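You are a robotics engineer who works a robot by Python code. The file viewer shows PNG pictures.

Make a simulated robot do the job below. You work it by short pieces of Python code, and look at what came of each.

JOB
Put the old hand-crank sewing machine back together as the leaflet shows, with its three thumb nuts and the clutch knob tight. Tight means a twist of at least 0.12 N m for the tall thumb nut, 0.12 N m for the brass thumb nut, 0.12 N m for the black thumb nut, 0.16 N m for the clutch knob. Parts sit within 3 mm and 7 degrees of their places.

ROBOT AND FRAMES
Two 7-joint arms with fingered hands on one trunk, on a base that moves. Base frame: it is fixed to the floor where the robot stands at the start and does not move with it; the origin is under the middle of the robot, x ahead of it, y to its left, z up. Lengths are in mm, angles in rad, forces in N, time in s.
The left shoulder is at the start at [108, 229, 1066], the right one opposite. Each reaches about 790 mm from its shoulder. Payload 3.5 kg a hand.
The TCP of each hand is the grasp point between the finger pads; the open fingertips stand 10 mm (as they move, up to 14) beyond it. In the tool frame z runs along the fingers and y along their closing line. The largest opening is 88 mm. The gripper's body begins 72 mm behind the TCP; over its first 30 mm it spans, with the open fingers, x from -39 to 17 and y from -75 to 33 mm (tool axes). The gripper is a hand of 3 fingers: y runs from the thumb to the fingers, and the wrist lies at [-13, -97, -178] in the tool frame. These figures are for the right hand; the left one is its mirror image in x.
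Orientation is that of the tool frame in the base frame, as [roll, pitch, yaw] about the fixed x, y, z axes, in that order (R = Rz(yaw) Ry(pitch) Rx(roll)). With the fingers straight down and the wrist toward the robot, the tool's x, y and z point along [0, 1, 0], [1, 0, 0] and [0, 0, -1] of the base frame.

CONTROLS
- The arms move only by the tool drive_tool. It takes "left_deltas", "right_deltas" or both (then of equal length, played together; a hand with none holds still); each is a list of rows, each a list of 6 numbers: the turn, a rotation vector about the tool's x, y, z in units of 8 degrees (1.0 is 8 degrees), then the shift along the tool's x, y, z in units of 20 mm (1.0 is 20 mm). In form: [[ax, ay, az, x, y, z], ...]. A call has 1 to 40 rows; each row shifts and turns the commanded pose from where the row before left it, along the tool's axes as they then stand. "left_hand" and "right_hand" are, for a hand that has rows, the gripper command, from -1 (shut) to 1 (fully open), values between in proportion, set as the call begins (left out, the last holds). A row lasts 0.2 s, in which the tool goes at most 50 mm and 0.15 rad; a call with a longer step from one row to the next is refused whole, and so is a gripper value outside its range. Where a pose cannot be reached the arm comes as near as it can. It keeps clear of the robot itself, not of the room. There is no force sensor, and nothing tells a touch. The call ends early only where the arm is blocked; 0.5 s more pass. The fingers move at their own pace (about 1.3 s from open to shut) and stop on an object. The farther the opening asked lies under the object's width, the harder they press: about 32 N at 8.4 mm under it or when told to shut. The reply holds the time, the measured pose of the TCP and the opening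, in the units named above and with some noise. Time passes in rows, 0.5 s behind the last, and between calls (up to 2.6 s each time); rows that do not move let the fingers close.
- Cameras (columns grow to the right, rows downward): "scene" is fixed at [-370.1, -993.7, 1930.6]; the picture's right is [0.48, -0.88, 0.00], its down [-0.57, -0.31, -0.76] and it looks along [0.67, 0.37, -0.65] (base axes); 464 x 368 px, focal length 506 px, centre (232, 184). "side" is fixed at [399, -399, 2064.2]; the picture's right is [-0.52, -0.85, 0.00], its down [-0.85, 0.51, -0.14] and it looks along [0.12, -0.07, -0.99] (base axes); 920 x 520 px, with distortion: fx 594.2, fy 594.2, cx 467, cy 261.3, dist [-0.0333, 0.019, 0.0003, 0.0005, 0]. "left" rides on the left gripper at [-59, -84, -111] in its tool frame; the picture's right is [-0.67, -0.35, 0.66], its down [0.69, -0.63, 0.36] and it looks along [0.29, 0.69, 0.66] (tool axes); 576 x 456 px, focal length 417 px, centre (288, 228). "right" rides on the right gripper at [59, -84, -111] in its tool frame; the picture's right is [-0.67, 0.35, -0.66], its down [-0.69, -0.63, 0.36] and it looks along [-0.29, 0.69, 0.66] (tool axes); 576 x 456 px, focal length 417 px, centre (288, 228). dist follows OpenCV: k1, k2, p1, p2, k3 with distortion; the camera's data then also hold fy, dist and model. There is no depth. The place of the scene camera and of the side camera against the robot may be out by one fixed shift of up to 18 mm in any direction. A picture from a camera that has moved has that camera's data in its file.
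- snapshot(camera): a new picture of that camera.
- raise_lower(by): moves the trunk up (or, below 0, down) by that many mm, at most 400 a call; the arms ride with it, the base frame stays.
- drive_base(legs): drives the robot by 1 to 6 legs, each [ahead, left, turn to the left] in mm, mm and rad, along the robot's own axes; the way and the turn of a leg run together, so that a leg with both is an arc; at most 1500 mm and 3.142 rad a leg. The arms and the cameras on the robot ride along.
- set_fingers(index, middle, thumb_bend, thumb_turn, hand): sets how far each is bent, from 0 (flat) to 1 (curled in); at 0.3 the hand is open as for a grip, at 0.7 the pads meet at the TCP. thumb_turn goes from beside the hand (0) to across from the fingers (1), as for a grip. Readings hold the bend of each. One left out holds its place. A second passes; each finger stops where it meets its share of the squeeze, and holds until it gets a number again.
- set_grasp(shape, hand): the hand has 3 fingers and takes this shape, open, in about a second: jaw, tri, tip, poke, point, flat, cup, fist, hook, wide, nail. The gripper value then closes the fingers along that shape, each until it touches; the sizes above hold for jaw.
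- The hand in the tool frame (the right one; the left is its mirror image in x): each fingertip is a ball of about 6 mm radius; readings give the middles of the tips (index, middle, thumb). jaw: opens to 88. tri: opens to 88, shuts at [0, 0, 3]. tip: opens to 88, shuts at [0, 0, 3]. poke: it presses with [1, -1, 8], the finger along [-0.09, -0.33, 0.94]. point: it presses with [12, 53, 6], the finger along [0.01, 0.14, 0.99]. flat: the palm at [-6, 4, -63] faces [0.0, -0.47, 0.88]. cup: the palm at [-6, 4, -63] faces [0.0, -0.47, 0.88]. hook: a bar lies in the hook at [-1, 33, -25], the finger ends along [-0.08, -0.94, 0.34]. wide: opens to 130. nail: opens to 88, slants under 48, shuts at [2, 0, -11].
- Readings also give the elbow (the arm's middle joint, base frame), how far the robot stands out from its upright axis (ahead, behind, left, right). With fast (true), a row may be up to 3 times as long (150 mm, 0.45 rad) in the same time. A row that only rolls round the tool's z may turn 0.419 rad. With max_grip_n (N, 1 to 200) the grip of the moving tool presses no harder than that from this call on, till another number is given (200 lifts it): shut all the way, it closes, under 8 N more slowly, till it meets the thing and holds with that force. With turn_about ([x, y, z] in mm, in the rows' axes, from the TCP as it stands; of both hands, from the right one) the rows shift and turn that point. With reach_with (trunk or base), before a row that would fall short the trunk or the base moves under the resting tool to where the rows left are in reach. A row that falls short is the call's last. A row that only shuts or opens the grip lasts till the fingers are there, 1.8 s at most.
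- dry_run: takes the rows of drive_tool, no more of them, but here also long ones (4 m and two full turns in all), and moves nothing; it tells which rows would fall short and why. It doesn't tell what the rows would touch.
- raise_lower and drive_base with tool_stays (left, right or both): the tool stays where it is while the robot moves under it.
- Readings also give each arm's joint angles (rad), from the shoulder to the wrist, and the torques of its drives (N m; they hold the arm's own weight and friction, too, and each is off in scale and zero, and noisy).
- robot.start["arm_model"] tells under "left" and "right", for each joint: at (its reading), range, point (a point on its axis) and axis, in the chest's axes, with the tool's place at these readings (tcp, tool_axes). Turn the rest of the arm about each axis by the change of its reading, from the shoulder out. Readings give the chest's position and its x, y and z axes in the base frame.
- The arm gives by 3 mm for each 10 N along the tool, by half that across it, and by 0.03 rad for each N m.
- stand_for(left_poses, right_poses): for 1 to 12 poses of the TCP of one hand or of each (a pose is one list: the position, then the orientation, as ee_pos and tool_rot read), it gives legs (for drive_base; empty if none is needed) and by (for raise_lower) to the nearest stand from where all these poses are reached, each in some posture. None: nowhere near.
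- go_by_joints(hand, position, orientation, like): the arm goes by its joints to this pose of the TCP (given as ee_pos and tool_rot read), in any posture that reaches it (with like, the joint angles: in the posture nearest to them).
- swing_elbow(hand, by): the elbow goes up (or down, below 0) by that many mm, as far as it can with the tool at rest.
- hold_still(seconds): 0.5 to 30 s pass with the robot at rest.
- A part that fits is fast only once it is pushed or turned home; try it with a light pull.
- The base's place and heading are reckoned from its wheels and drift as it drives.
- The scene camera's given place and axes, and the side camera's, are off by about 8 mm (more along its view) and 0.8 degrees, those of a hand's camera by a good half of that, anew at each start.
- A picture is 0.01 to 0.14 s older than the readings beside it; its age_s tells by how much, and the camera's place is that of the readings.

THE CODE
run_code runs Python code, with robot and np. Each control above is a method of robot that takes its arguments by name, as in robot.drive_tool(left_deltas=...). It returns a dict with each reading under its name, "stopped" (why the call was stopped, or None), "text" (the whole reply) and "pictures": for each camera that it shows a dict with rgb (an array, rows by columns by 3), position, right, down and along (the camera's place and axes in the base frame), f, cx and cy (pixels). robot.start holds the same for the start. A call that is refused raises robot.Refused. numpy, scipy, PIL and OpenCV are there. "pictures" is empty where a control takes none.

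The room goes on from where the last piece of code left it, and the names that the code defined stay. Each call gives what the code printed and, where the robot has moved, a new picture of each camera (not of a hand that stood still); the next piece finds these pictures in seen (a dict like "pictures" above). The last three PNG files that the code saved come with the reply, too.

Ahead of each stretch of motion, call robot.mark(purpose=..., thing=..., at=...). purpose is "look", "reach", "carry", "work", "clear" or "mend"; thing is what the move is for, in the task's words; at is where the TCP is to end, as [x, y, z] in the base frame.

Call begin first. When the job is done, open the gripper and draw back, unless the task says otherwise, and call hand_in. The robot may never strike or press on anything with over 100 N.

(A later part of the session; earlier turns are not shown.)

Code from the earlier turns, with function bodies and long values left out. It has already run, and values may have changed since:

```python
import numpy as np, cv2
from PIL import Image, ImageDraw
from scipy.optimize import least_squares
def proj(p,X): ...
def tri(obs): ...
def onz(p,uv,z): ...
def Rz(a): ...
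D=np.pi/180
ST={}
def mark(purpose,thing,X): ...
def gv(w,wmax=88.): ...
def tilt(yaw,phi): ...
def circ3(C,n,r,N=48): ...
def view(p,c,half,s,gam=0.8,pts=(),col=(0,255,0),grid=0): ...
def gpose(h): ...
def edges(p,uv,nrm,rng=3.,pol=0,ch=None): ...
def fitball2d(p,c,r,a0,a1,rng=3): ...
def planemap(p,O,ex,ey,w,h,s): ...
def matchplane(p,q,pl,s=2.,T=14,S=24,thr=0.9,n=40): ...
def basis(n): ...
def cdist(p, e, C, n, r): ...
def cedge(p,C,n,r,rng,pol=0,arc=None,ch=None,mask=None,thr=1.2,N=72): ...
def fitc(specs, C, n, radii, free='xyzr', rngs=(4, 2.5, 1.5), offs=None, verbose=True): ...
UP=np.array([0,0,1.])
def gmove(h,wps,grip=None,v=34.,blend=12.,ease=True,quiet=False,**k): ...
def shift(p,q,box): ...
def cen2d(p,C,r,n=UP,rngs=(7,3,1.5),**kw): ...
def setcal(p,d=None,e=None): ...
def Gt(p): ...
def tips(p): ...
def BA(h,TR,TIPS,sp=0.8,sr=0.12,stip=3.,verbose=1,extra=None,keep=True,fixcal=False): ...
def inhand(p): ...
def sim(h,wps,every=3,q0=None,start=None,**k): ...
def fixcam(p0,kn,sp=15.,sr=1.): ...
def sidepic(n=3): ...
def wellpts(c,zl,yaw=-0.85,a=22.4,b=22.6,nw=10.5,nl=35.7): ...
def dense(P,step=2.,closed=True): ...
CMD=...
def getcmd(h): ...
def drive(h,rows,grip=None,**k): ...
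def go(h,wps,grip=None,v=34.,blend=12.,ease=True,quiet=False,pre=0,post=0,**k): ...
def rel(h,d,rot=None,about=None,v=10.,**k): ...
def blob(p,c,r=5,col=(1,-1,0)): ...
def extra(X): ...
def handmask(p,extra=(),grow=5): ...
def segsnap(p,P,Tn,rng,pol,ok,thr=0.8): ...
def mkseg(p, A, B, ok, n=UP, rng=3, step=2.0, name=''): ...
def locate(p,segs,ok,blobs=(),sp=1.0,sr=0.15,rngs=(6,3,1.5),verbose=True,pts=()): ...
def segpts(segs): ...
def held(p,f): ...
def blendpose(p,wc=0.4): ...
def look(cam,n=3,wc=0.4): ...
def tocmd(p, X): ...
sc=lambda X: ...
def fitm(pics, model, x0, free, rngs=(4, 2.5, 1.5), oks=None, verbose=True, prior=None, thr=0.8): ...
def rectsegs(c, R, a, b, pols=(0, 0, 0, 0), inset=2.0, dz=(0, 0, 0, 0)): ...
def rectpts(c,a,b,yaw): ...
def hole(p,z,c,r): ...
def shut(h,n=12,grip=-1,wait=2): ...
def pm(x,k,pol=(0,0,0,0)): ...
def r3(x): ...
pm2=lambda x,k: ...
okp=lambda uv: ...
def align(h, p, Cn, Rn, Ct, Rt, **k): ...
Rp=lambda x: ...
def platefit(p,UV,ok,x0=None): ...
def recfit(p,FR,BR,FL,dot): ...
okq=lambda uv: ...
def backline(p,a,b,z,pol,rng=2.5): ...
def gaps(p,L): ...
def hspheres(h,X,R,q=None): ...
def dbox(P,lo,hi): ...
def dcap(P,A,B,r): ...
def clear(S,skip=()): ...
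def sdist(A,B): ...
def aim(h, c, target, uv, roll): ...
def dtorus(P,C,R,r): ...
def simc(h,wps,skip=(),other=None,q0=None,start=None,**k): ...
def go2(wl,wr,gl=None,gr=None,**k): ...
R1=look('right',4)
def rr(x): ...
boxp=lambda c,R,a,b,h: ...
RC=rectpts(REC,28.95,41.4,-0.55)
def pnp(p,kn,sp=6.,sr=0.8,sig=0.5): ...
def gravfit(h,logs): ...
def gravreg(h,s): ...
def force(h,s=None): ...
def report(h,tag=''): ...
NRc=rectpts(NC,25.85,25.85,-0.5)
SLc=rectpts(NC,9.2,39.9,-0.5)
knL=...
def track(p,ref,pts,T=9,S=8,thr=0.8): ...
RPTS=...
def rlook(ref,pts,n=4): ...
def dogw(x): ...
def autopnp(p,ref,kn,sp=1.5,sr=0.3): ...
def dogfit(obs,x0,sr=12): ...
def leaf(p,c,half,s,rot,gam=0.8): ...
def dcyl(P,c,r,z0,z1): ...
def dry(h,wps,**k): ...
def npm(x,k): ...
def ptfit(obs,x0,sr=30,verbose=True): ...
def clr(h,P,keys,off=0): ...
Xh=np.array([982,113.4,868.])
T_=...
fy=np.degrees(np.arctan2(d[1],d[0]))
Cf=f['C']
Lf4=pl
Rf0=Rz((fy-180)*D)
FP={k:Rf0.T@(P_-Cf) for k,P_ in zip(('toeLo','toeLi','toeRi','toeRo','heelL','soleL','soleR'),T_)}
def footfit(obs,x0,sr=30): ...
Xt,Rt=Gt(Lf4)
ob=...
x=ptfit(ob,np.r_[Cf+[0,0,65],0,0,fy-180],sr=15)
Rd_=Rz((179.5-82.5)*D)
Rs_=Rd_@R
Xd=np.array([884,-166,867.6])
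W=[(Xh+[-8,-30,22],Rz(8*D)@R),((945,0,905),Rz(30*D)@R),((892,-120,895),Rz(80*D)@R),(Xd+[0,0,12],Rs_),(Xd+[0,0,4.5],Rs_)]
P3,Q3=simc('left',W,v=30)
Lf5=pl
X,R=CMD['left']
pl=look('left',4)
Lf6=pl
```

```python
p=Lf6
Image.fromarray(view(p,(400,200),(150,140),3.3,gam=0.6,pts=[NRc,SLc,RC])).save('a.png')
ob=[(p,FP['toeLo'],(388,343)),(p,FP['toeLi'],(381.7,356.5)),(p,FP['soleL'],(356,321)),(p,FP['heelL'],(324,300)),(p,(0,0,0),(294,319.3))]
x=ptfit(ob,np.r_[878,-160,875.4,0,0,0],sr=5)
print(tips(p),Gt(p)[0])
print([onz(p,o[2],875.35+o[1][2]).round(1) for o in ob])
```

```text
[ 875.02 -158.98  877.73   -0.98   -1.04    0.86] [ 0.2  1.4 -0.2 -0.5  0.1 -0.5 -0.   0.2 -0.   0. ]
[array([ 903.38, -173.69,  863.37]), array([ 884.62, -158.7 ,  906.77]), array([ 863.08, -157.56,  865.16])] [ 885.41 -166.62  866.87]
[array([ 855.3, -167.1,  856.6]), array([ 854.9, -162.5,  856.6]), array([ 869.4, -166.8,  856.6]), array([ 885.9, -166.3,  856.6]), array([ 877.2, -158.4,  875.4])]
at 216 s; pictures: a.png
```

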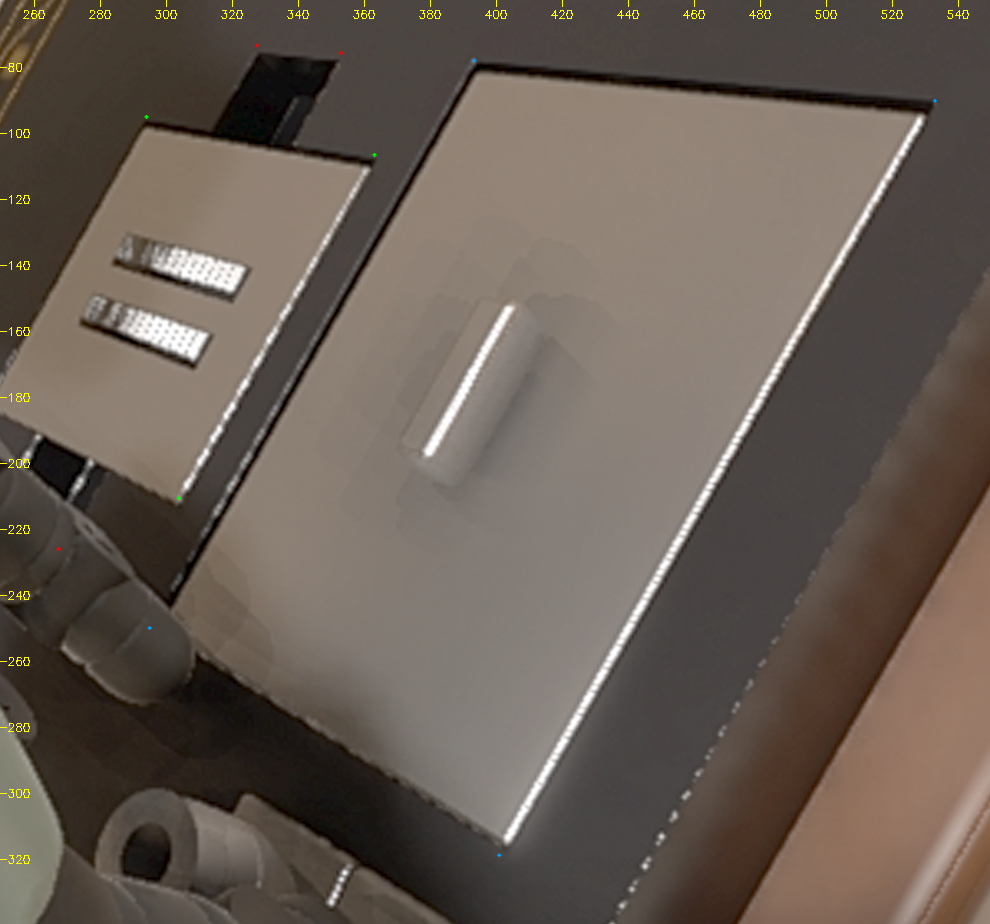

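```python
Cf2=np.array([877.4,-158.9,875.35])
X,R=CMD['left']
pp=Cf2+[0,0,-7.9];off=np.array([2.0,-0.7,-0.8])
def TT(phi,dz=0):
    R=tilt(-22,phi);return (pp+[0,0,dz]-R@np.array([0,-0.3,-1.0])-off,R)
W=[(X+[0,0,4.5],R),TT(-8,3),TT(-25,2.5),TT(-45,1.5),TT(-60,0.5)]
P4,Q4=simc('left',W,v=30);print(clr('left',P4,('head','fpin','bed','base')))
Rr_=W[-1][1]
simc('left',[((958,-175,872),Rr_),((958.5,-218,872),Rr_),((958.5,-218,888),Rr_)],start=W[-1],q0=Q4[-1])
mark('reach','presser foot',W[-1][0])
go('left',[(X+[0,0,4.5],R)],v=5,quiet=True)
go('left',W[1:],v=30)
pl=look('left',4);Lf7=pl;print(tips(pl))
Image.fromarray(view(pl,(315,300),(65,60),8,gam=0.5,pts=[circ3(Cf2,UP,6.5)])).save('a.png')
```

```text
left rows 14 maxerr 0.0 dq 0.12 margin [0.75 0.66 0.35 0.52 1.85 2.05 0.3 ] q [ 1.21  0.81 -1.55  1.86 -0.15 -0.19  2.7 ] elb [ 779.  280. 1063.]
   clear [(5.2, 'bed', 0, 13)] 
{'head': 10.6, 'fpin': 28.4, 'bed': 5.2, 'base': 25.2}
left rows 7 maxerr 0.2 dq 0.12 margin [1.58 0.98 0.98 0.68 2.69 2.7  0.27] q [ 1.39  0.59 -1.59  1.47 -0.12  0.01  2.74] elb [ 815.  203. 1085.]
   clear [(5.6, 'bed', 0, 0), (1.8, 'pbar', 1, 6)] 
left t 220.7 cmd [ 875.4 -159.1  868.2] rd [ 1.6  0.2 -0.5] G [ 1.2 -1.6  0.5] rot [ 0.  -0.2 -0.1] w 26.7 F [-0.3  1.3  0.8] t567 [ 0.14 -0.06  0.05]
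     elb [ 779.  280. 1062.] q [ 1.19  0.81 -1.52  1.88 -0.01 -0.2   2.54]
[array([ 892.2 , -168.78,  866.13]), array([ 887.06, -122.84,  882.11]), array([ 857.04, -154.89,  867.26])]
at 221 s; pictures: scene, left, side, a.png
```

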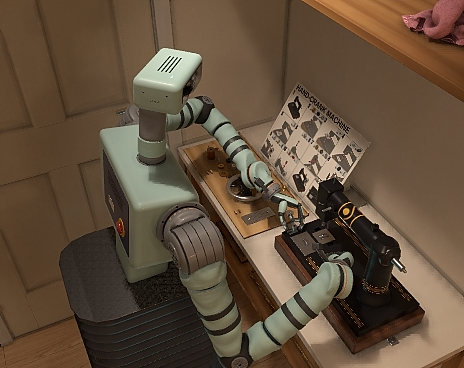

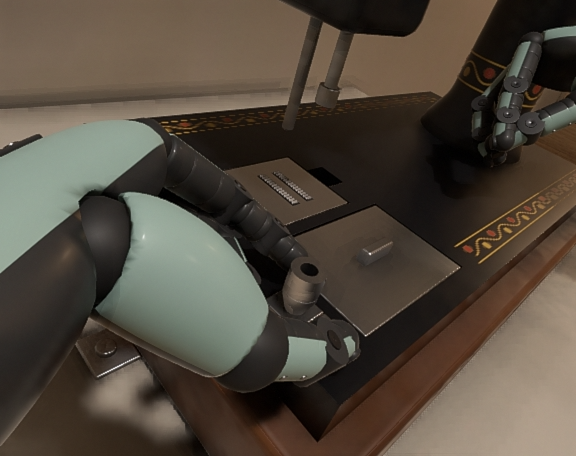

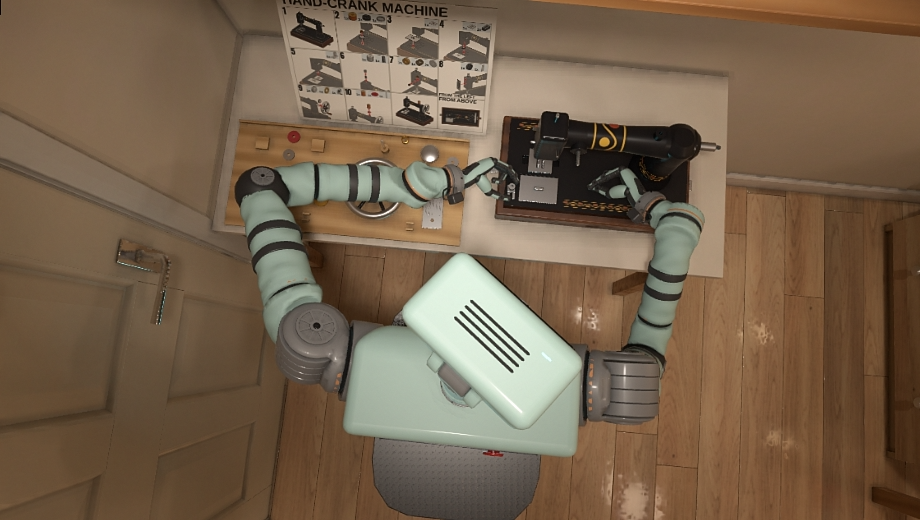

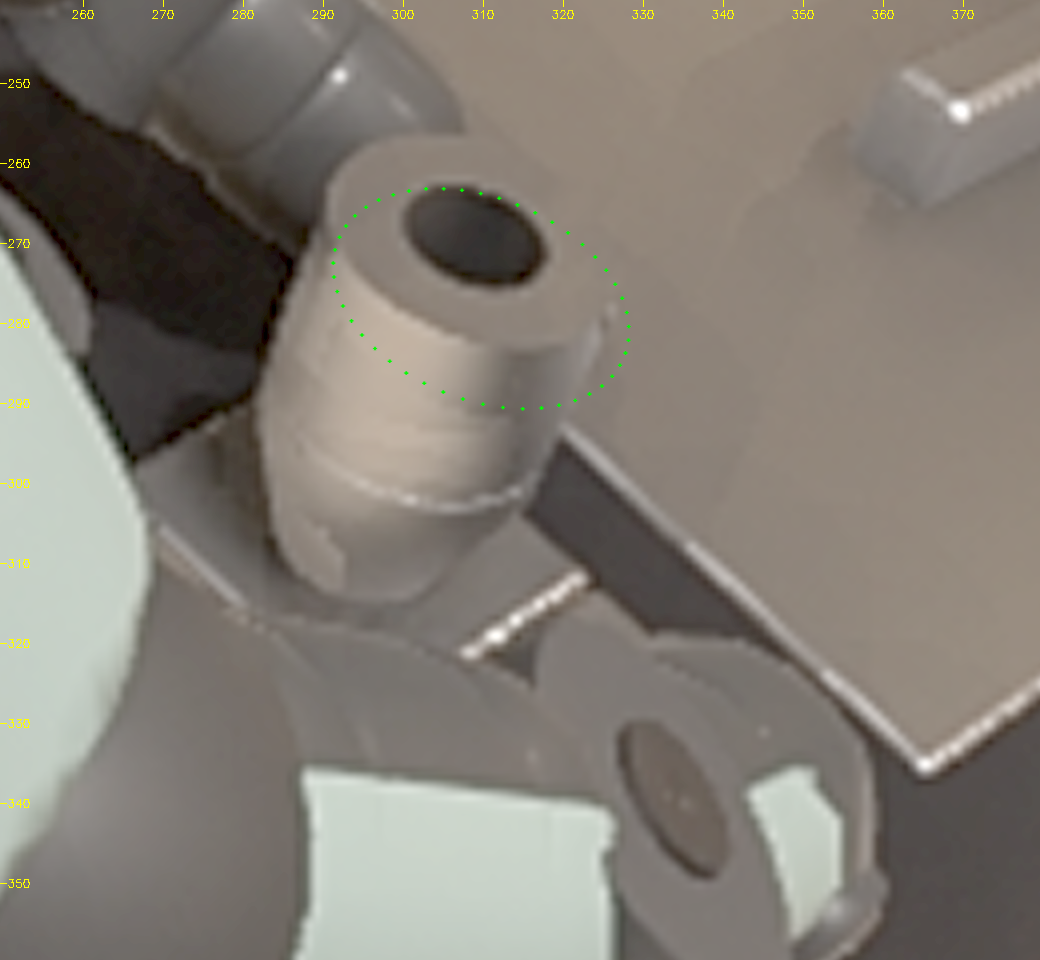

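```python
p=Lf7
Image.fromarray(view(p,(350,220),(125,130),3.6,gam=0.6,pts=[NRc,SLc,RC])).save('a.png')
C0=onz(p,(309.2,269.2),875.35)
f=fitc([(p,0,{'pol':1})],C0,UP,[3.15],free='xyz',rngs=(2,1.5));
f1=fitc([(p,0,{'pol':1}),(p,1,{'arc':(60,200)}),(p,2,{'arc':(60,150)})],C0,UP,[3.15,6.52,6.52],offs=[0,0,-12],free='xyz',rngs=(2,1.5))
print(C0,Gt(p)[0],CMD['left'][0])
Image.fromarray(view(p,(305,285),(35,35),12,gam=0.6,pts=f1['rings'])).save('b.png')
```

```text
C [ 878.91 -159.19  877.34] n  r [3.15] o  N [72] med 0.05
C [ 879.4  -160.03  876.55] n  r [3.15 6.52 6.52] o [  0.   0. -12.] N [72, 24, 10] med 0.09
[ 880.03 -161.3   875.35] [ 876.2  -159.54  868.27] [ 875.35 -159.12  868.25]
at 221 s; pictures: a.png, b.png
```

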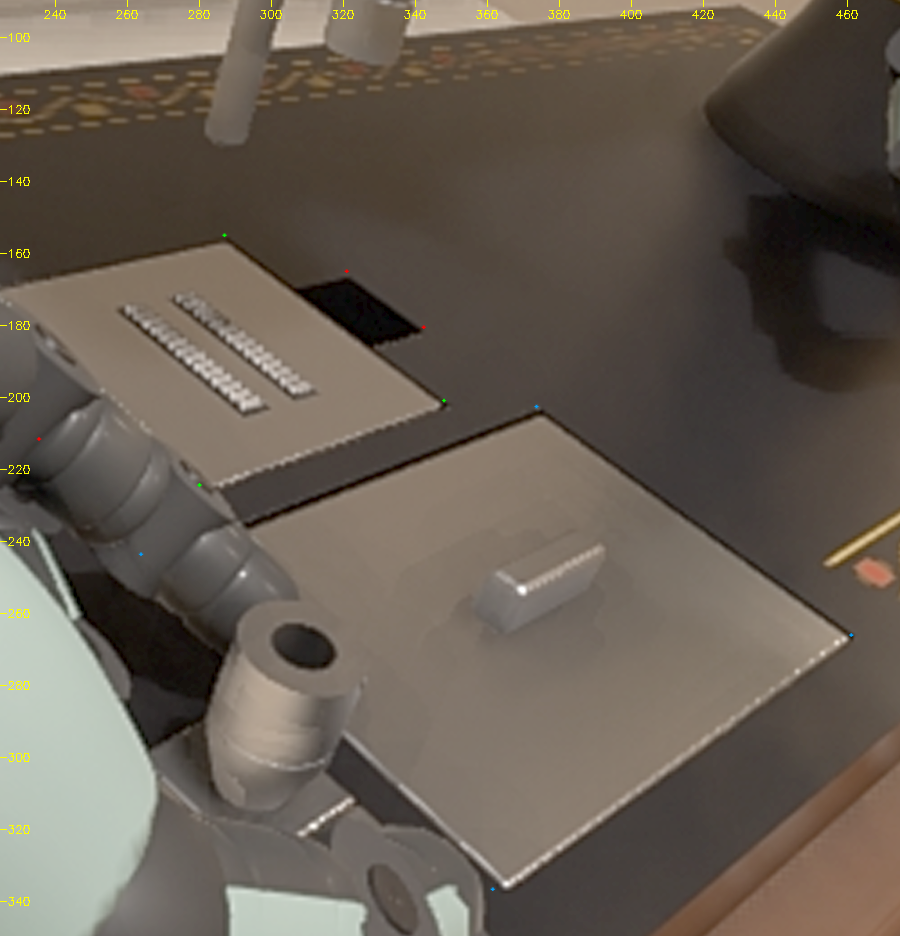

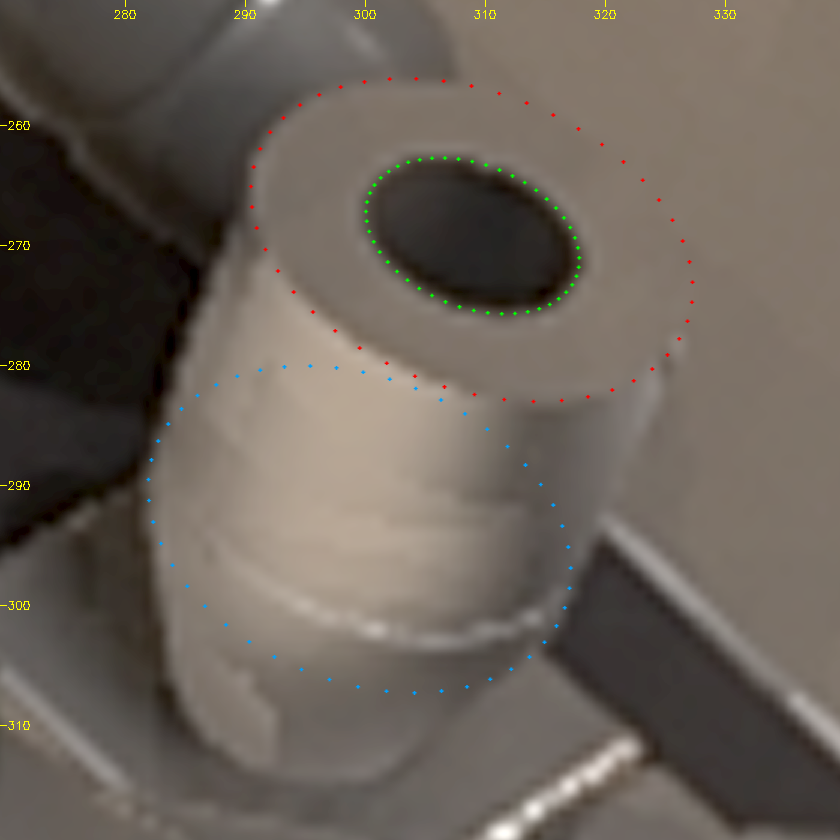

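```python
X,R=CMD['left']
Xn=tocmd(Lf7,np.array([879.6,-160.3,870.5])-R@np.array([0,-0.3,-1.0]));print(Xn-X)
go('left',[(Xn,R)],v=3,quiet=True)
shut('left',15);report('left')
pl=look('left',4);Lf8=pl;print(tips(pl))
Image.fromarray(view(pl,(315,300),(65,60),8,gam=0.5)).save('a.png')
```

```text
[ 3.36 -1.68  1.73]
width 7.5 [[-1.8, 1.9, 0.5], [6.9, -2.4, -42.0], [-1.2, -5.4, 0.7]] t 222.9
left t 222.9 cmd [ 878.7 -160.8  870. ] rd [-0.1 -0.8 -0.3] G [-0.4 -0.6 -0.5] rot [ 0.1 -0.1 -0.1] w 7.5 F [ 0.  -0.2  0.1] t567 [0.08 0.01 0.01]
[array([ 879.82, -163.17,  871.06]), array([ 891.28, -123.43,  884.83]), array([ 873.1 , -160.31,  870.44])]
at 223 s; pictures: scene, left, side, a.png
```

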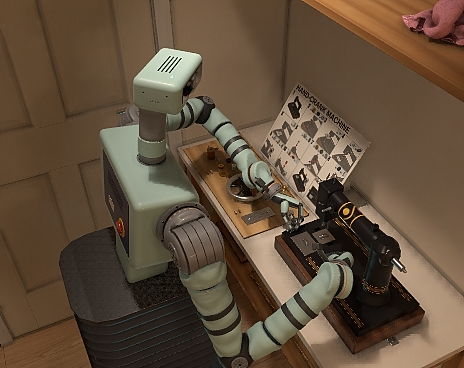

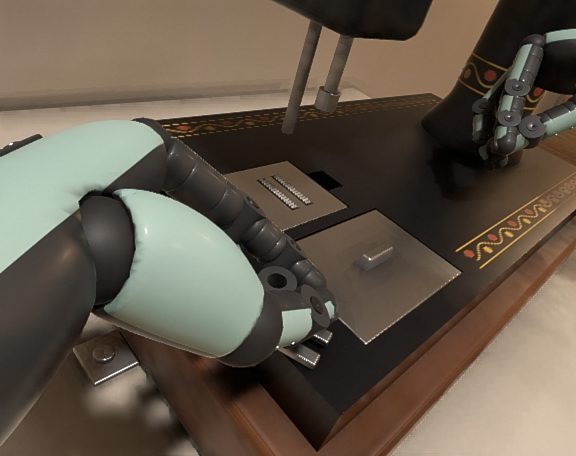

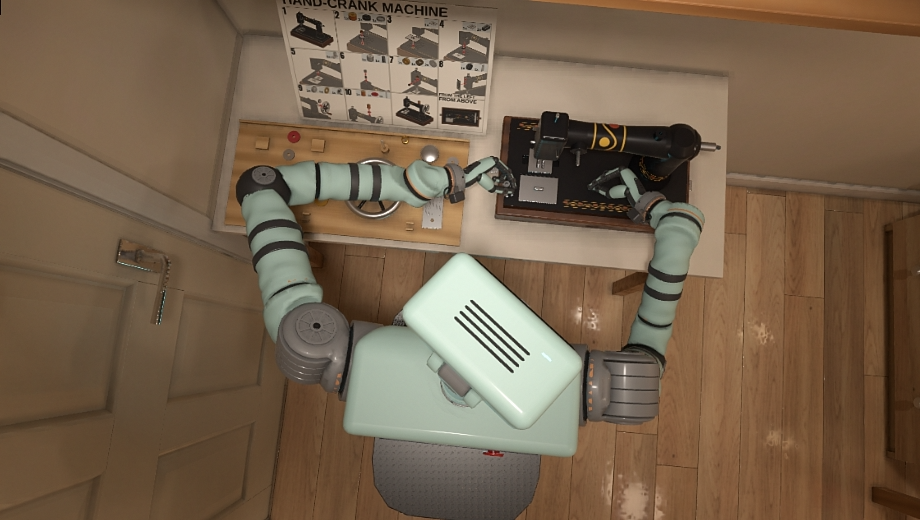

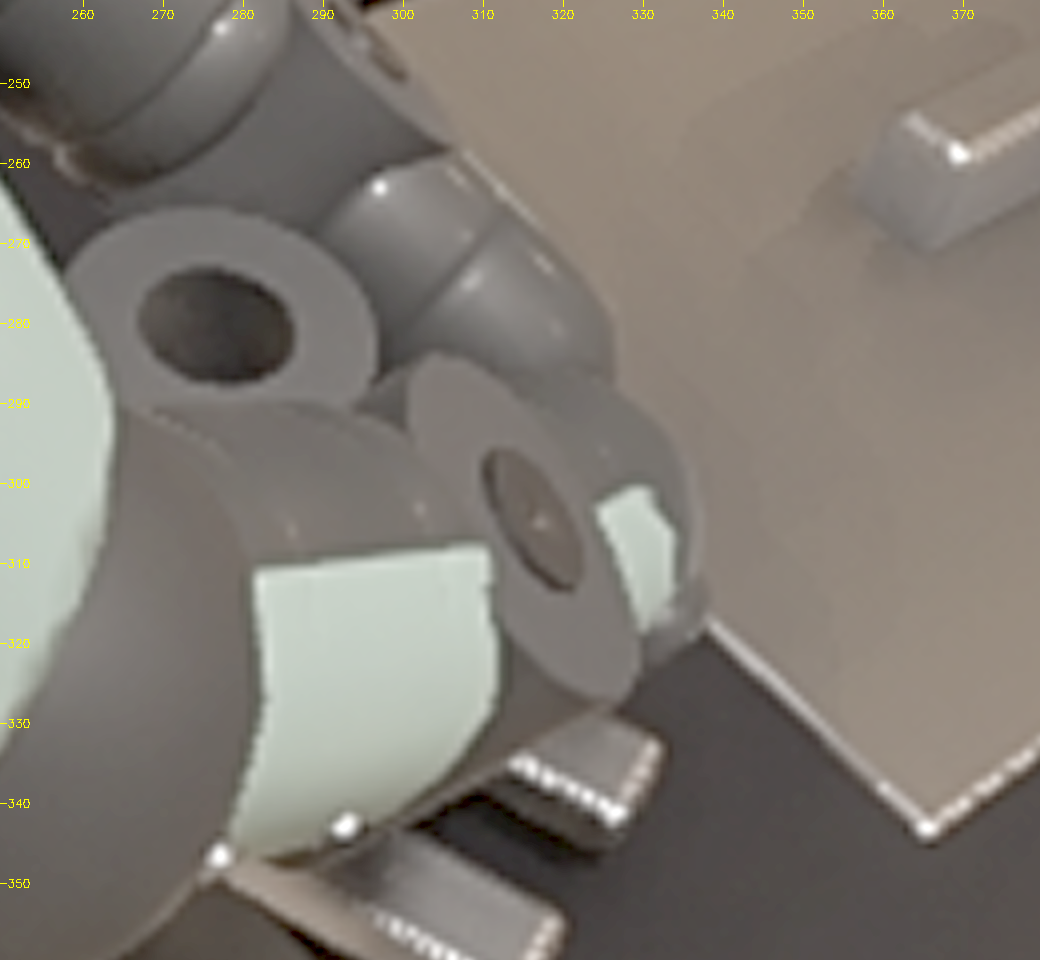

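```python
p=Lf8
Image.fromarray(view(p,(300,320),(55,60),8,gam=0.5)).save('a.png')
for k in FP: FP[k]=FP[k]*[1,1,0]+[0,0,-19.4]
f1=fitc([(p,0,{'pol':1}),(p,1,{'arc':(200,20)})],onz(p,(276.7,280.3),877),UP,[3.15,6.52],offs=[0,0],free='xyzn',rngs=(3,2,1.5))
ob=[(p,FP['toeLo'],(332,332.5)),(p,FP['toeLi'],(327,342)),(p,FP['toeRi'],(319,355)),(p,FP['toeRo'],(313,366)),(p,(0,0,0),(276.7,280.3))]
x=ptfit(ob,np.r_[f1['C'],0,0,0],sr=30)
Xt,Rt=Gt(p);print(Rp(x)[:,2],np.degrees(np.arctan2(Rp(x)[1,0],Rp(x)[0,0])),Rt.T@(x[:3]-Xt),Rt.T@(f1['C']-Xt))
print(x[:3]+np.array(list(FP.values()))@Rp(x).T)
```

```text
C [ 883.01 -147.58  878.38] n [0.014, 0.097, 0.995] r [3.15 6.52] o [0. 0.] N [72, 37] med 0.07
[ 879.7  -142.94  883.67   -9.6    -3.67   19.09] [ 0.3  0.2 -0.4 -0.5 -0.1  0.3  0.2 -0.1 -0.  -0. ]
[-0.09  0.15  0.98] 19.320804715008894 [ -3.34  -5.81 -22.01] [ -0.29  -0.99 -16.71]
[[ 863.36 -159.99  865.11]
 [ 862.2  -156.12  864.4 ]
 [ 860.28 -150.7   863.38]
 [ 858.8  -146.77  862.64]
 [ 891.48 -150.12  866.15]
 [ 876.77 -155.79  865.68]
 [ 871.18 -141.97  863.02]]
at 223 s; pictures: a.png
```

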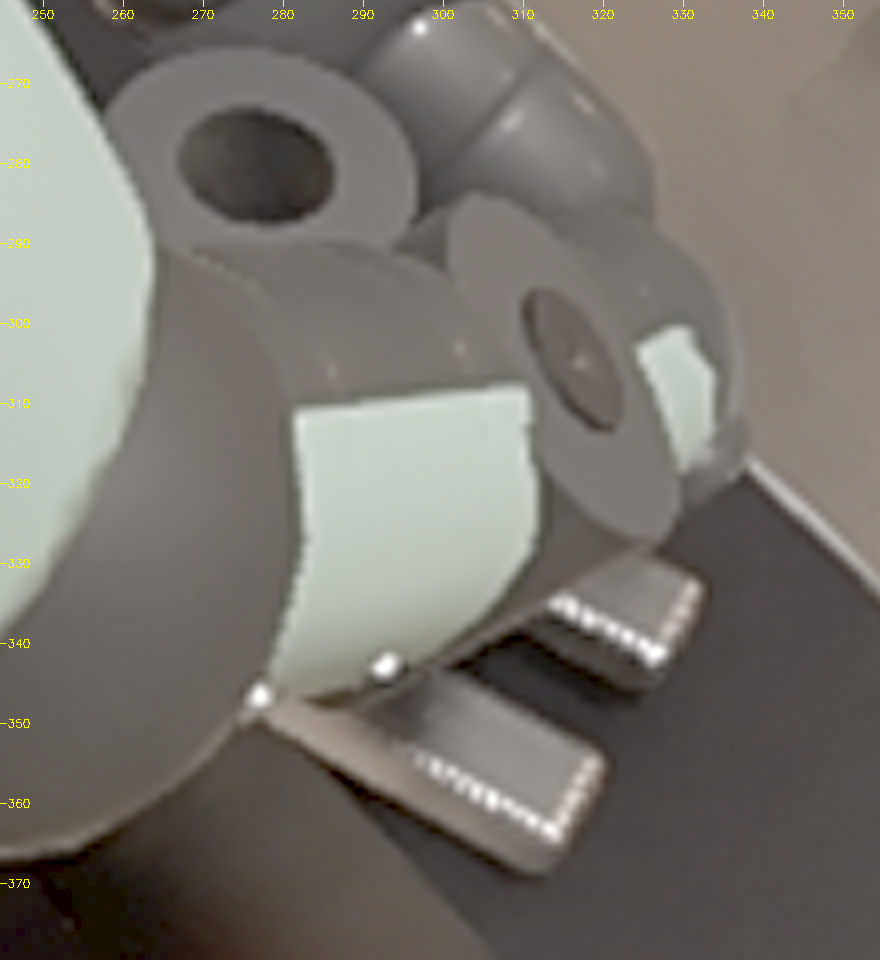

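```python
def footfit(p,x0,toes,arc=(200,20),extra=(),verbose=True,rngs=(2.5,1.5),more=()):
    x=np.array(x0,float)
    for rng in rngs:
        n=Rp(x)[:,2];E=[(q,r,cedge(q,x[:3],n,r,rng,**kw)) for q,r,kw in [(p,3.15,{'pol':1}),(p,6.52,{'arc':arc})]+list(more)]
        def res(x):
            n=Rp(x)[:,2];o=[cdist(q,e,x[:3],n,r)/0.3/np.sqrt(max(1,len(e)/12)) for q,r,e in E if len(e)]
            o+=[(proj(q,x[:3]+Rp(x)@np.array(FP[k] if isinstance(k,str) else k))-uv)/0.6 for q,k,uv in toes]
            return np.concatenate(o)
        f=least_squares(res,x,loss='soft_l1');x=f.x
    if verbose: print('foot',x[:3],'n',Rp(x)[:,2].round(3).tolist(),'yaw %.1f'%np.degrees(np.arctan2(Rp(x)[1,0],Rp(x)[0,0])),(f.fun[-2*len(toes):]*0.6).round(1))
    return x
x=footfit(p,np.r_[f1['C'],-6,0,19],[(p,'toeLo',(332,332.5)),(p,'toeLi',(327,342)),(p,'toeRi',(319,355)),(p,'toeRo',(313.7,364))])
Xt,Rt=Gt(p);fh=Rt.T@(x[:3]-Xt);Rfh=Rt.T@Rp(x);print(fh)
Rb=Rz(-0.5*D)@Rfh.T;print('z',Rb[:,2],'y',Rb[:,1])
BAR=np.array([958.5,-217.9,884.3])
Xb=BAR+[0,0,-3]-Rb@fh
zh=Rb[:,2]*[1,1,0];zh/=np.linalg.norm(zh)
X,R=CMD['left']
W=[(X+[0,0,6],R),(Xb-55*zh+[-15,0,2],Rb),(Xb-22*zh,Rb)]
P4,Q4=simc('left',W+[(Xb,Rb),(Xb+[0,0,13],Rb)],v=20);print(clr('left',P4,('head','fpin','nbar','pbar','bed','base')))
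print(Xb,[w[0] for w in W]);print(Q4[:,4:].round(2))
```

```text
foot [ 883.24 -147.9   878.  ] n [0.01, 0.105, 0.994] yaw 18.0 [-0.   1.6 -0.4  0.   0.3 -0.6  0.2 -0. ]
[ -0.07  -0.66 -16.34]
z [-0.54 -0.6  -0.59] y [ 0.76 -0.65 -0.03]
left rows 11 maxerr 0.2 dq 0.15 margin [1.39 0.84 0.79 0.66 2.72 2.28 0.46] q [ 1.57  0.45 -1.78  1.19 -0.11  0.49  2.49] elb [ 829.  152. 1120.]
   clear [(8.7, 'bed', 0, 7), (6.8, 'pbar', 5, 9), (4.2, 'head', 7, 10)] 
{'head': 4.2, 'fpin': 18.4, 'nbar': 5.4, 'pbar': 6.8, 'bed': 8.7, 'base': 28.7}
[ 950.2  -228.17  871.64] [array([ 878.71, -160.79,  875.98]), array([ 971.86, -187.16,  873.64]), array([ 964.86, -211.77,  871.64])]
[[ 0.   -0.18  2.54]
 [ 0.01 -0.11  2.53]
 [-0.    0.02  2.51]
 [-0.03  0.16  2.49]
 [-0.06  0.3   2.47]
 [-0.1   0.46  2.44]
 [-0.14  0.58  2.42]
 [-0.14  0.58  2.43]
 [-0.12  0.52  2.46]
 [-0.11  0.49  2.48]
 [-0.11  0.49  2.49]]
at 223 s; pictures: none, as the robot has not moved
```

```python
mark('carry','presser foot',Xb)
W=[(X+[0,0,6],R),(Xb-55*zh+[-15,0,2],Rb),(Xb-14*zh+[-1,0,-1],Rb)]
go('left',W,v=20)
pl=look('left',4);pr=rlook(R1,RPTS);Lf9=pl;Rf9=pr
Xt,Rt=Gt(pl);Cn=Xt+Rt@fh;print(Cn)
Image.fromarray(view(pl,(305,280),(65,75),7,gam=0.5,pts=[circ3(Cn,UP,6.5),circ3(BAR,UP,3.1)])).save('a.png')
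Image.fromarray(view(pr,(140,190),(50,42),11,gam=0.55,pts=[circ3(Cn,UP,6.5),circ3(BAR,UP,3.1)])).save('b.png')
```

```text
left t 226.0 cmd [ 958.5 -217.7  870.6] rd [1.2 0.4 0.2] G [ 1.4  1.1 -0.2] rot [-0.   0.1  0. ] w 0.2 F [ 0.4  0.6 -0.1] t567 [0.2  0.07 0.02]
     elb [ 828.  152. 1112.] q [ 1.55  0.46 -1.78  1.16 -0.1   0.53  2.43]
rlook n 9 de [ 0.83  0.3  -0.42 -0.04 -0.08  0.01] med 0.05
[ 967.63 -207.01  880.26]
at 226 s; pictures: scene, left, side, a.png, b.png
```

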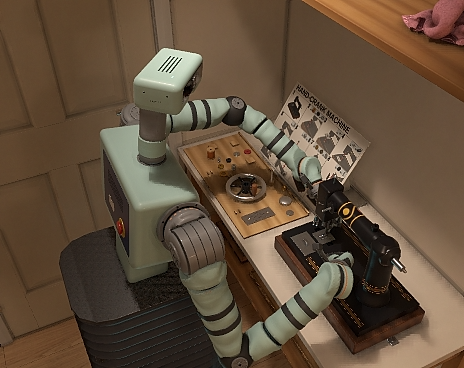

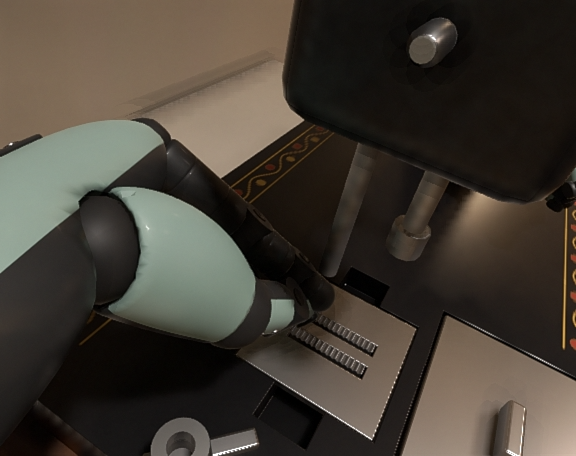

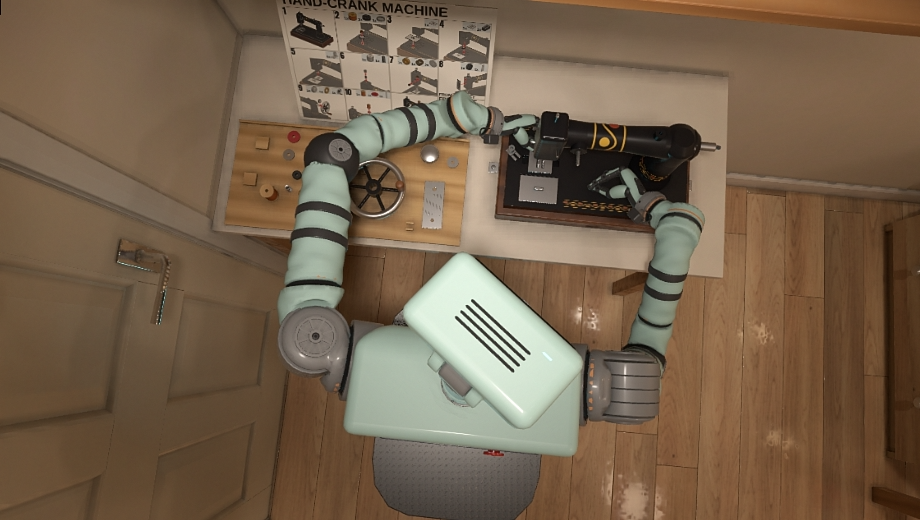

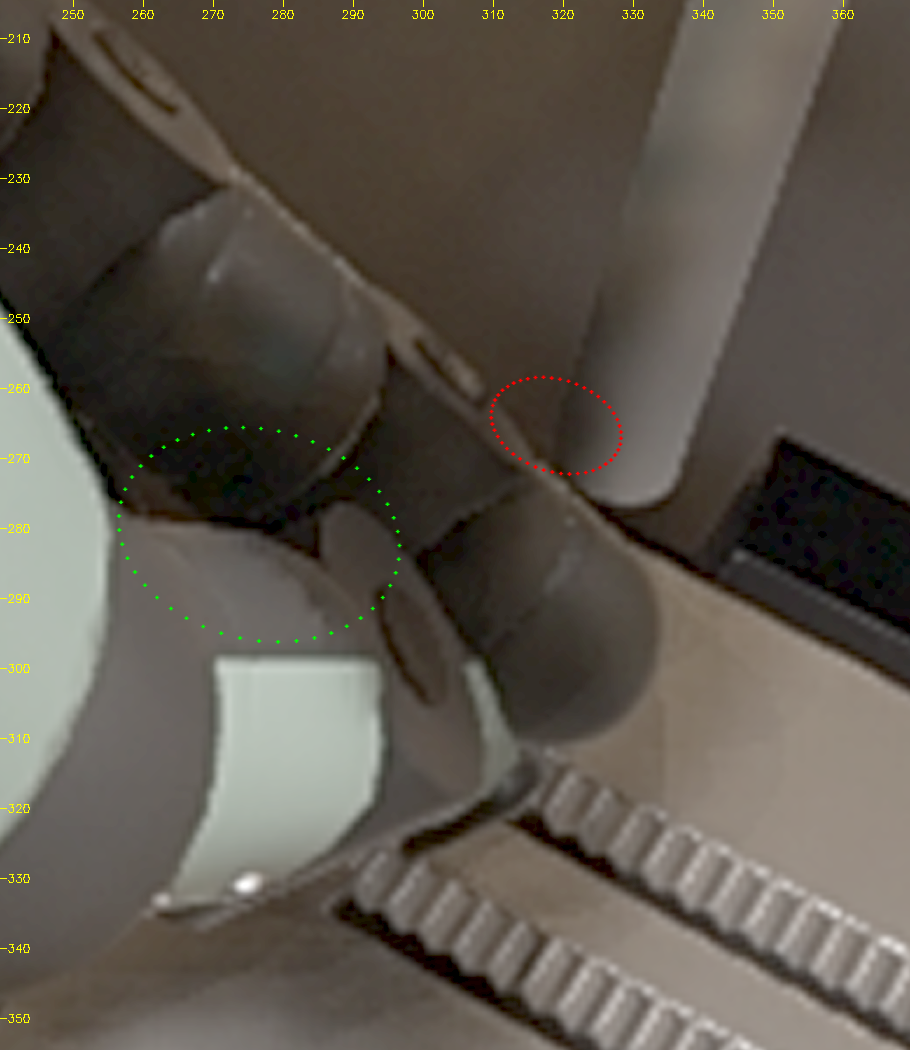

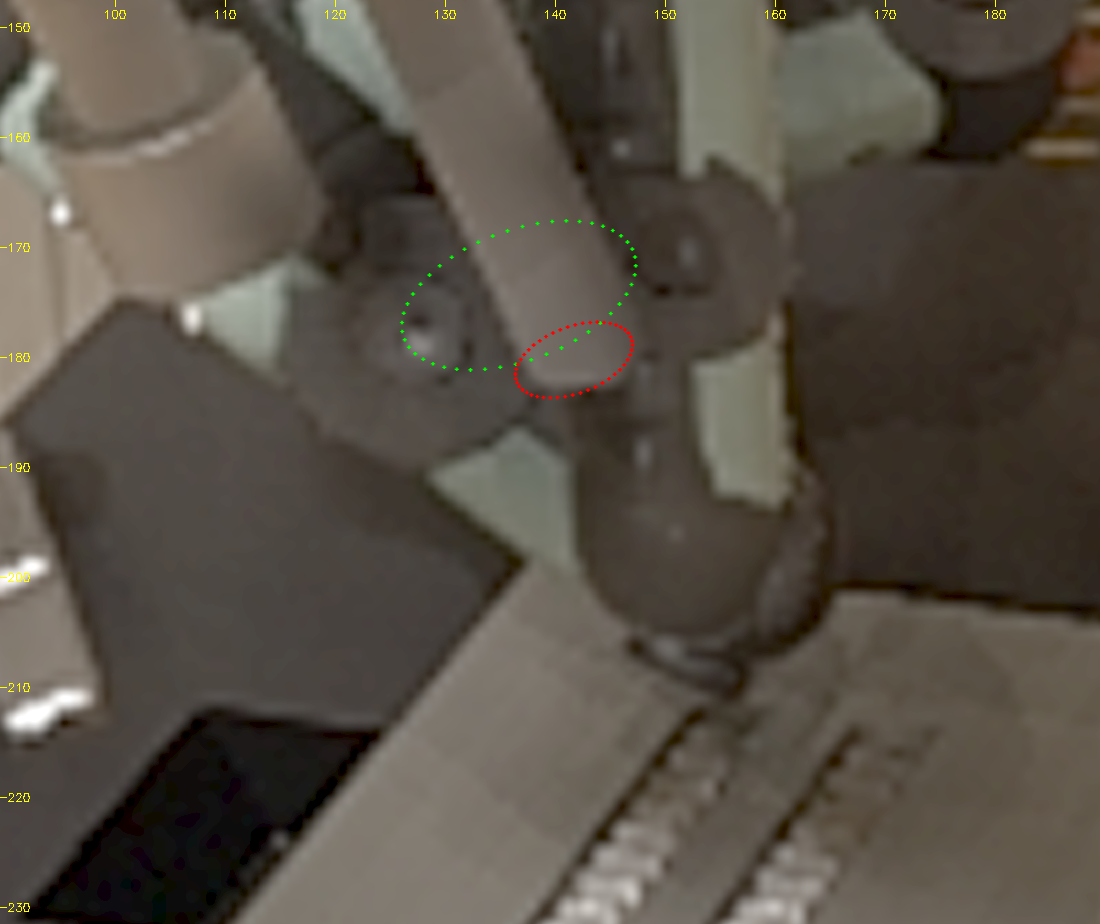

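```python
p=Lf9
Image.fromarray(view(p,(330,350),(200,106),2.8,gam=0.6,pts=[NRc,SLc,RC])).save('a.png')
Image.fromarray(view(pr,(75,185),(40,40),11,gam=0.6)).save('b.png')
Image.fromarray(view(p,(205,430),(65,26),8,gam=0.6)).save('c.png')
```

```text
at 226 s; pictures: a.png, b.png, c.png
```

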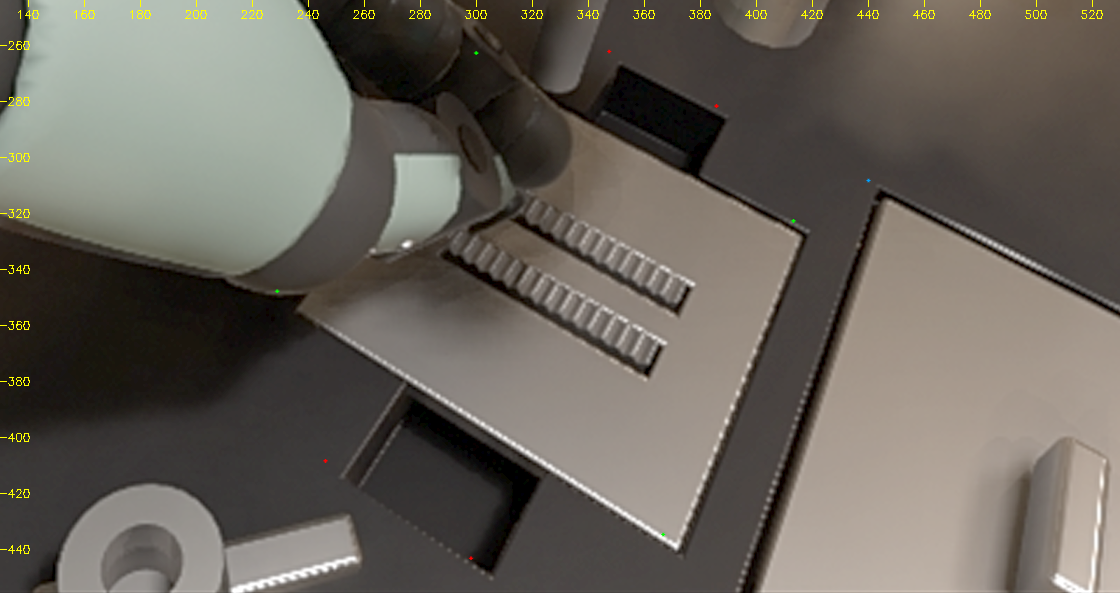

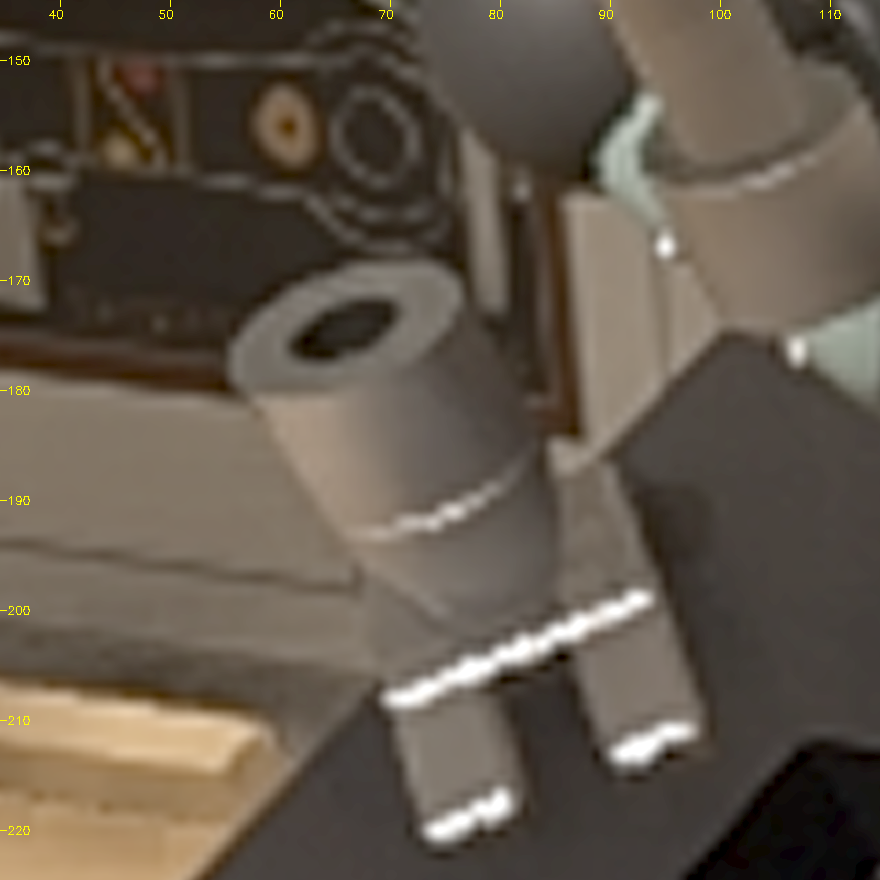

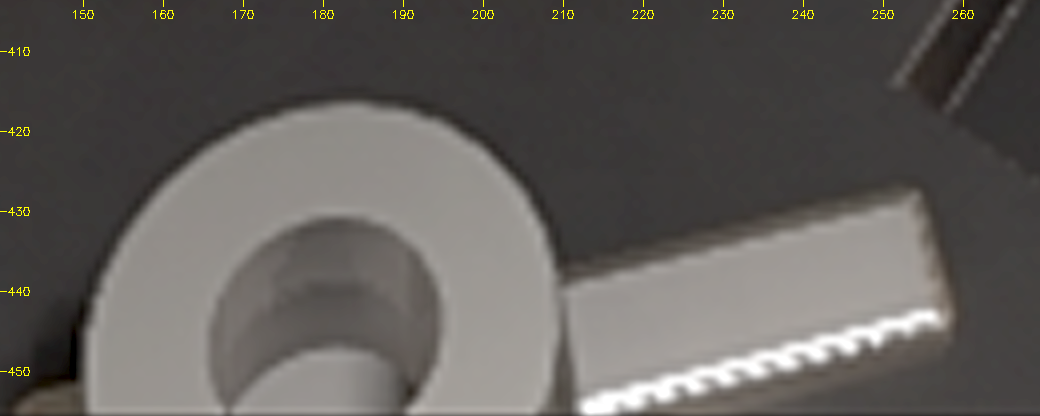

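```python
kn=[(NRc[0],(374,442)),(NRc[3],(419,326.5)),(NRc[1],(236,354.5)),(SLc[0],(305.5,450)),(SLc[1],(251.5,414.5)),(SLc[2],(351,267)),(SLc[3],(389,285.5)),(knL[2][0],(444,310.5))]
pnp(p,kn,sp=2,sr=0.25);print(Gt(p)[0]-CMD['left'][0])
print(tri([(p,(180,446.5)),(pr,(65.8,174.5))]))
FP['toeLo']=np.array([-21.6,-7.2,-19.4]);FP['toeRo']=np.array([-21.6,7.2,-19.4]);FP['toeLi']=np.array([-21.6,-2.9,-19.4]);FP['toeRi']=np.array([-21.6,2.9,-19.4])
x=footfit(p,np.r_[tri([(p,(180,446.5)),(pr,(65.8,174.5))])[0],0,0,45],[(p,'toeLo',(254,428.5)),(p,'toeLi',(257.5,443)),(pr,'toeLo',(98,210.5)),(pr,'toeRo',(73.3,220.5))],arc=(150,20),more=[(pr,3.15,{'pol':1}),(pr,6.52,{'arc':(150,330)})])
Cf3=x[:3].copy();fy3=x[5]
fb=fitc([(p,0,{'arc':(20,170)}),(pr,0,{'arc':(20,160)})],BAR+[-1,-1,0],UP,[3.0],free='xyzr',rngs=(3,2,1.5))
Image.fromarray(np.hstack([view(p,(180,435),(40,21),6,gam=0.6,pts=[circ3(Cf3-[0,0,d],UP,3.15) for d in (0,8,10,12)])])).save('a.png')
Image.fromarray(np.hstack([view(p,(330,262),20,11,gam=0.6,pts=fb['rings']),view(pr,(140,175),20,11,gam=0.6,pts=fb['rings'])])).save('b.png')
```

```text
e [-2.09 -1.79  0.2  -0.09 -0.13 -0.37] [[-0.2, -1.2], [-1.1, 0.3], [-1.6, -0.4], [-0.1, 0.0], [1.3, 0.7], [0.1, -0.8], [0.8, 0.1], [0.4, 1.4]]
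[3.33 0.22 0.99]
(array([ 964.24, -153.17,  876.8 ]), array([0.26, 0.26]))
foot [ 964.19 -153.36  877.03] n [0.012, -0.007, 1.0] yaw 47.3 [-0.4 -0.   0.   0.4 -1.3 -0.4  1.1 -1. ]
C [ 958.32 -218.37  885.24] n  r [3.46] o  N [27, 24] med 0.22
at 226 s; pictures: a.png, b.png
```

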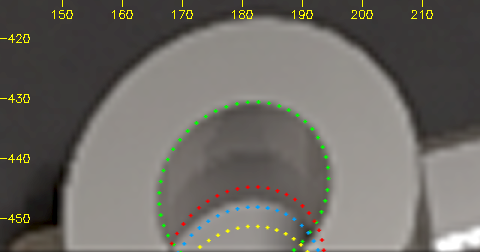

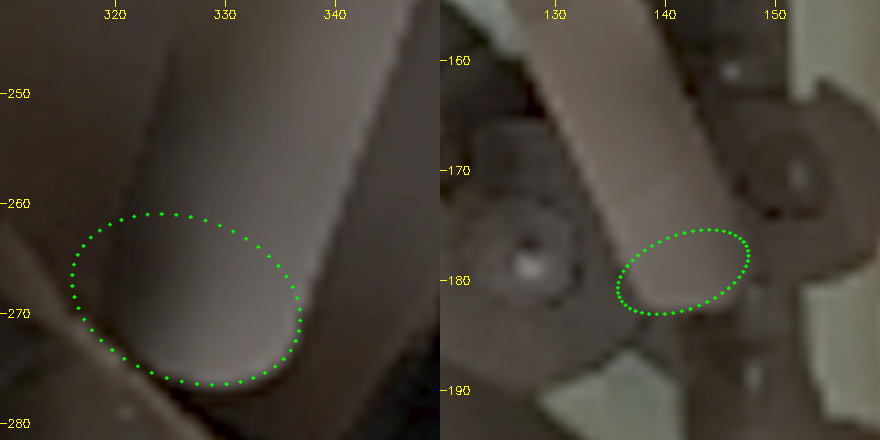

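```python
Rr_=tilt(-8,-57);pin_=np.array([0,-0.3,2.6])
X,R=CMD['left']
Xg=Cf3+[0,0,-5.4]-Rr_@pin_-np.array([2.5,0,0.3])
W=[(X-38*R[:,2],R),(Xg+[1,-4,24],Rr_),(Xg+[0,0,10],Rr_),(Xg,Rr_)]
P4,Q4=simc('left',W,v=22);print(clr('left',P4,('head','fpin','nbar','pbar','bed','base')));print(Q4[::2].round(2))
Rb=Rz(-47.8*D)@Rr_;Xb=BAR+[0,0,-8]-Rb@pin_
zh=Rb[:,2]*[1,1,0];zh/=np.linalg.norm(zh)
W2=[(Xg+[0,0,4],Rr_),(Xb-35*zh+[-8,12,0],Rb),(Xb,Rb),(Xb+[0,0,13],Rb)]
P5,Q5=simc('left',W2,v=22,start=W[-1],q0=Q4[-1]);print(clr('left',P5,('head','fpin','nbar','pbar','bed','base','leaflet')));print(Q5[::2].round(2))
```

```text
left rows 14 maxerr 0.1 dq 0.12 margin [1.39 0.86 0.78 0.76 2.73 2.27 0.32] q [ 1.27  0.76 -1.52  1.72  0.08 -0.36  2.68] elb [ 793.  263. 1072.]
   clear [(6.1, 'pbar', 1, 0), (9.7, 'bed', 0, 13)] 
{'head': 23.6, 'fpin': 38.1, 'nbar': 22.7, 'pbar': 6.1, 'bed': 9.7, 'base': 29.7}
[[ 1.55  0.46 -1.78  1.14 -0.1   0.55  2.43]
 [ 1.58  0.51 -1.79  1.14 -0.11  0.59  2.44]
 [ 1.55  0.6  -1.76  1.32 -0.03  0.37  2.5 ]
 [ 1.51  0.67 -1.71  1.47  0.04  0.14  2.55]
 [ 1.45  0.73 -1.65  1.6   0.1  -0.08  2.6 ]
 [ 1.38  0.77 -1.58  1.72  0.14 -0.3   2.66]
 [ 1.29  0.77 -1.53  1.73  0.1  -0.37  2.68]]
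left rows 18 maxerr 0.1 dq 0.16 margin [1.43 0.66 0.81 0.55 2.5  1.61 0.33] q [ 1.53  0.29 -1.74  0.74 -0.33  1.11  2.22] elb [ 825.  108. 1094.]
   clear [(12.9, 'bed', 0, 0), (9.6, 'leaflet', 12, 14), (1.7, 'pbar', 1, 16)] 
{'head': 20.1, 'fpin': 37.1, 'nbar': 9.4, 'pbar': 1.7, 'bed': 12.9, 'base': 32.9, 'leaflet': 9.6}
[[ 1.28  0.77 -1.53  1.72  0.09 -0.35  2.67]
 [ 1.33  0.75 -1.57  1.64  0.05 -0.16  2.62]
 [ 1.38  0.72 -1.62  1.52 -0.    0.06  2.56]
 [ 1.42  0.66 -1.65  1.39 -0.07  0.28  2.49]
 [ 1.45  0.6  -1.68  1.24 -0.14  0.51  2.42]
 [ 1.47  0.51 -1.7   1.05 -0.22  0.76  2.34]
 [ 1.49  0.39 -1.73  0.81 -0.3   1.04  2.23]
 [ 1.5   0.26 -1.75  0.58 -0.36  1.25  2.14]
 [ 1.52  0.27 -1.74  0.71 -0.33  1.12  2.21]]
at 226 s; pictures: none, as the robot has not moved
```

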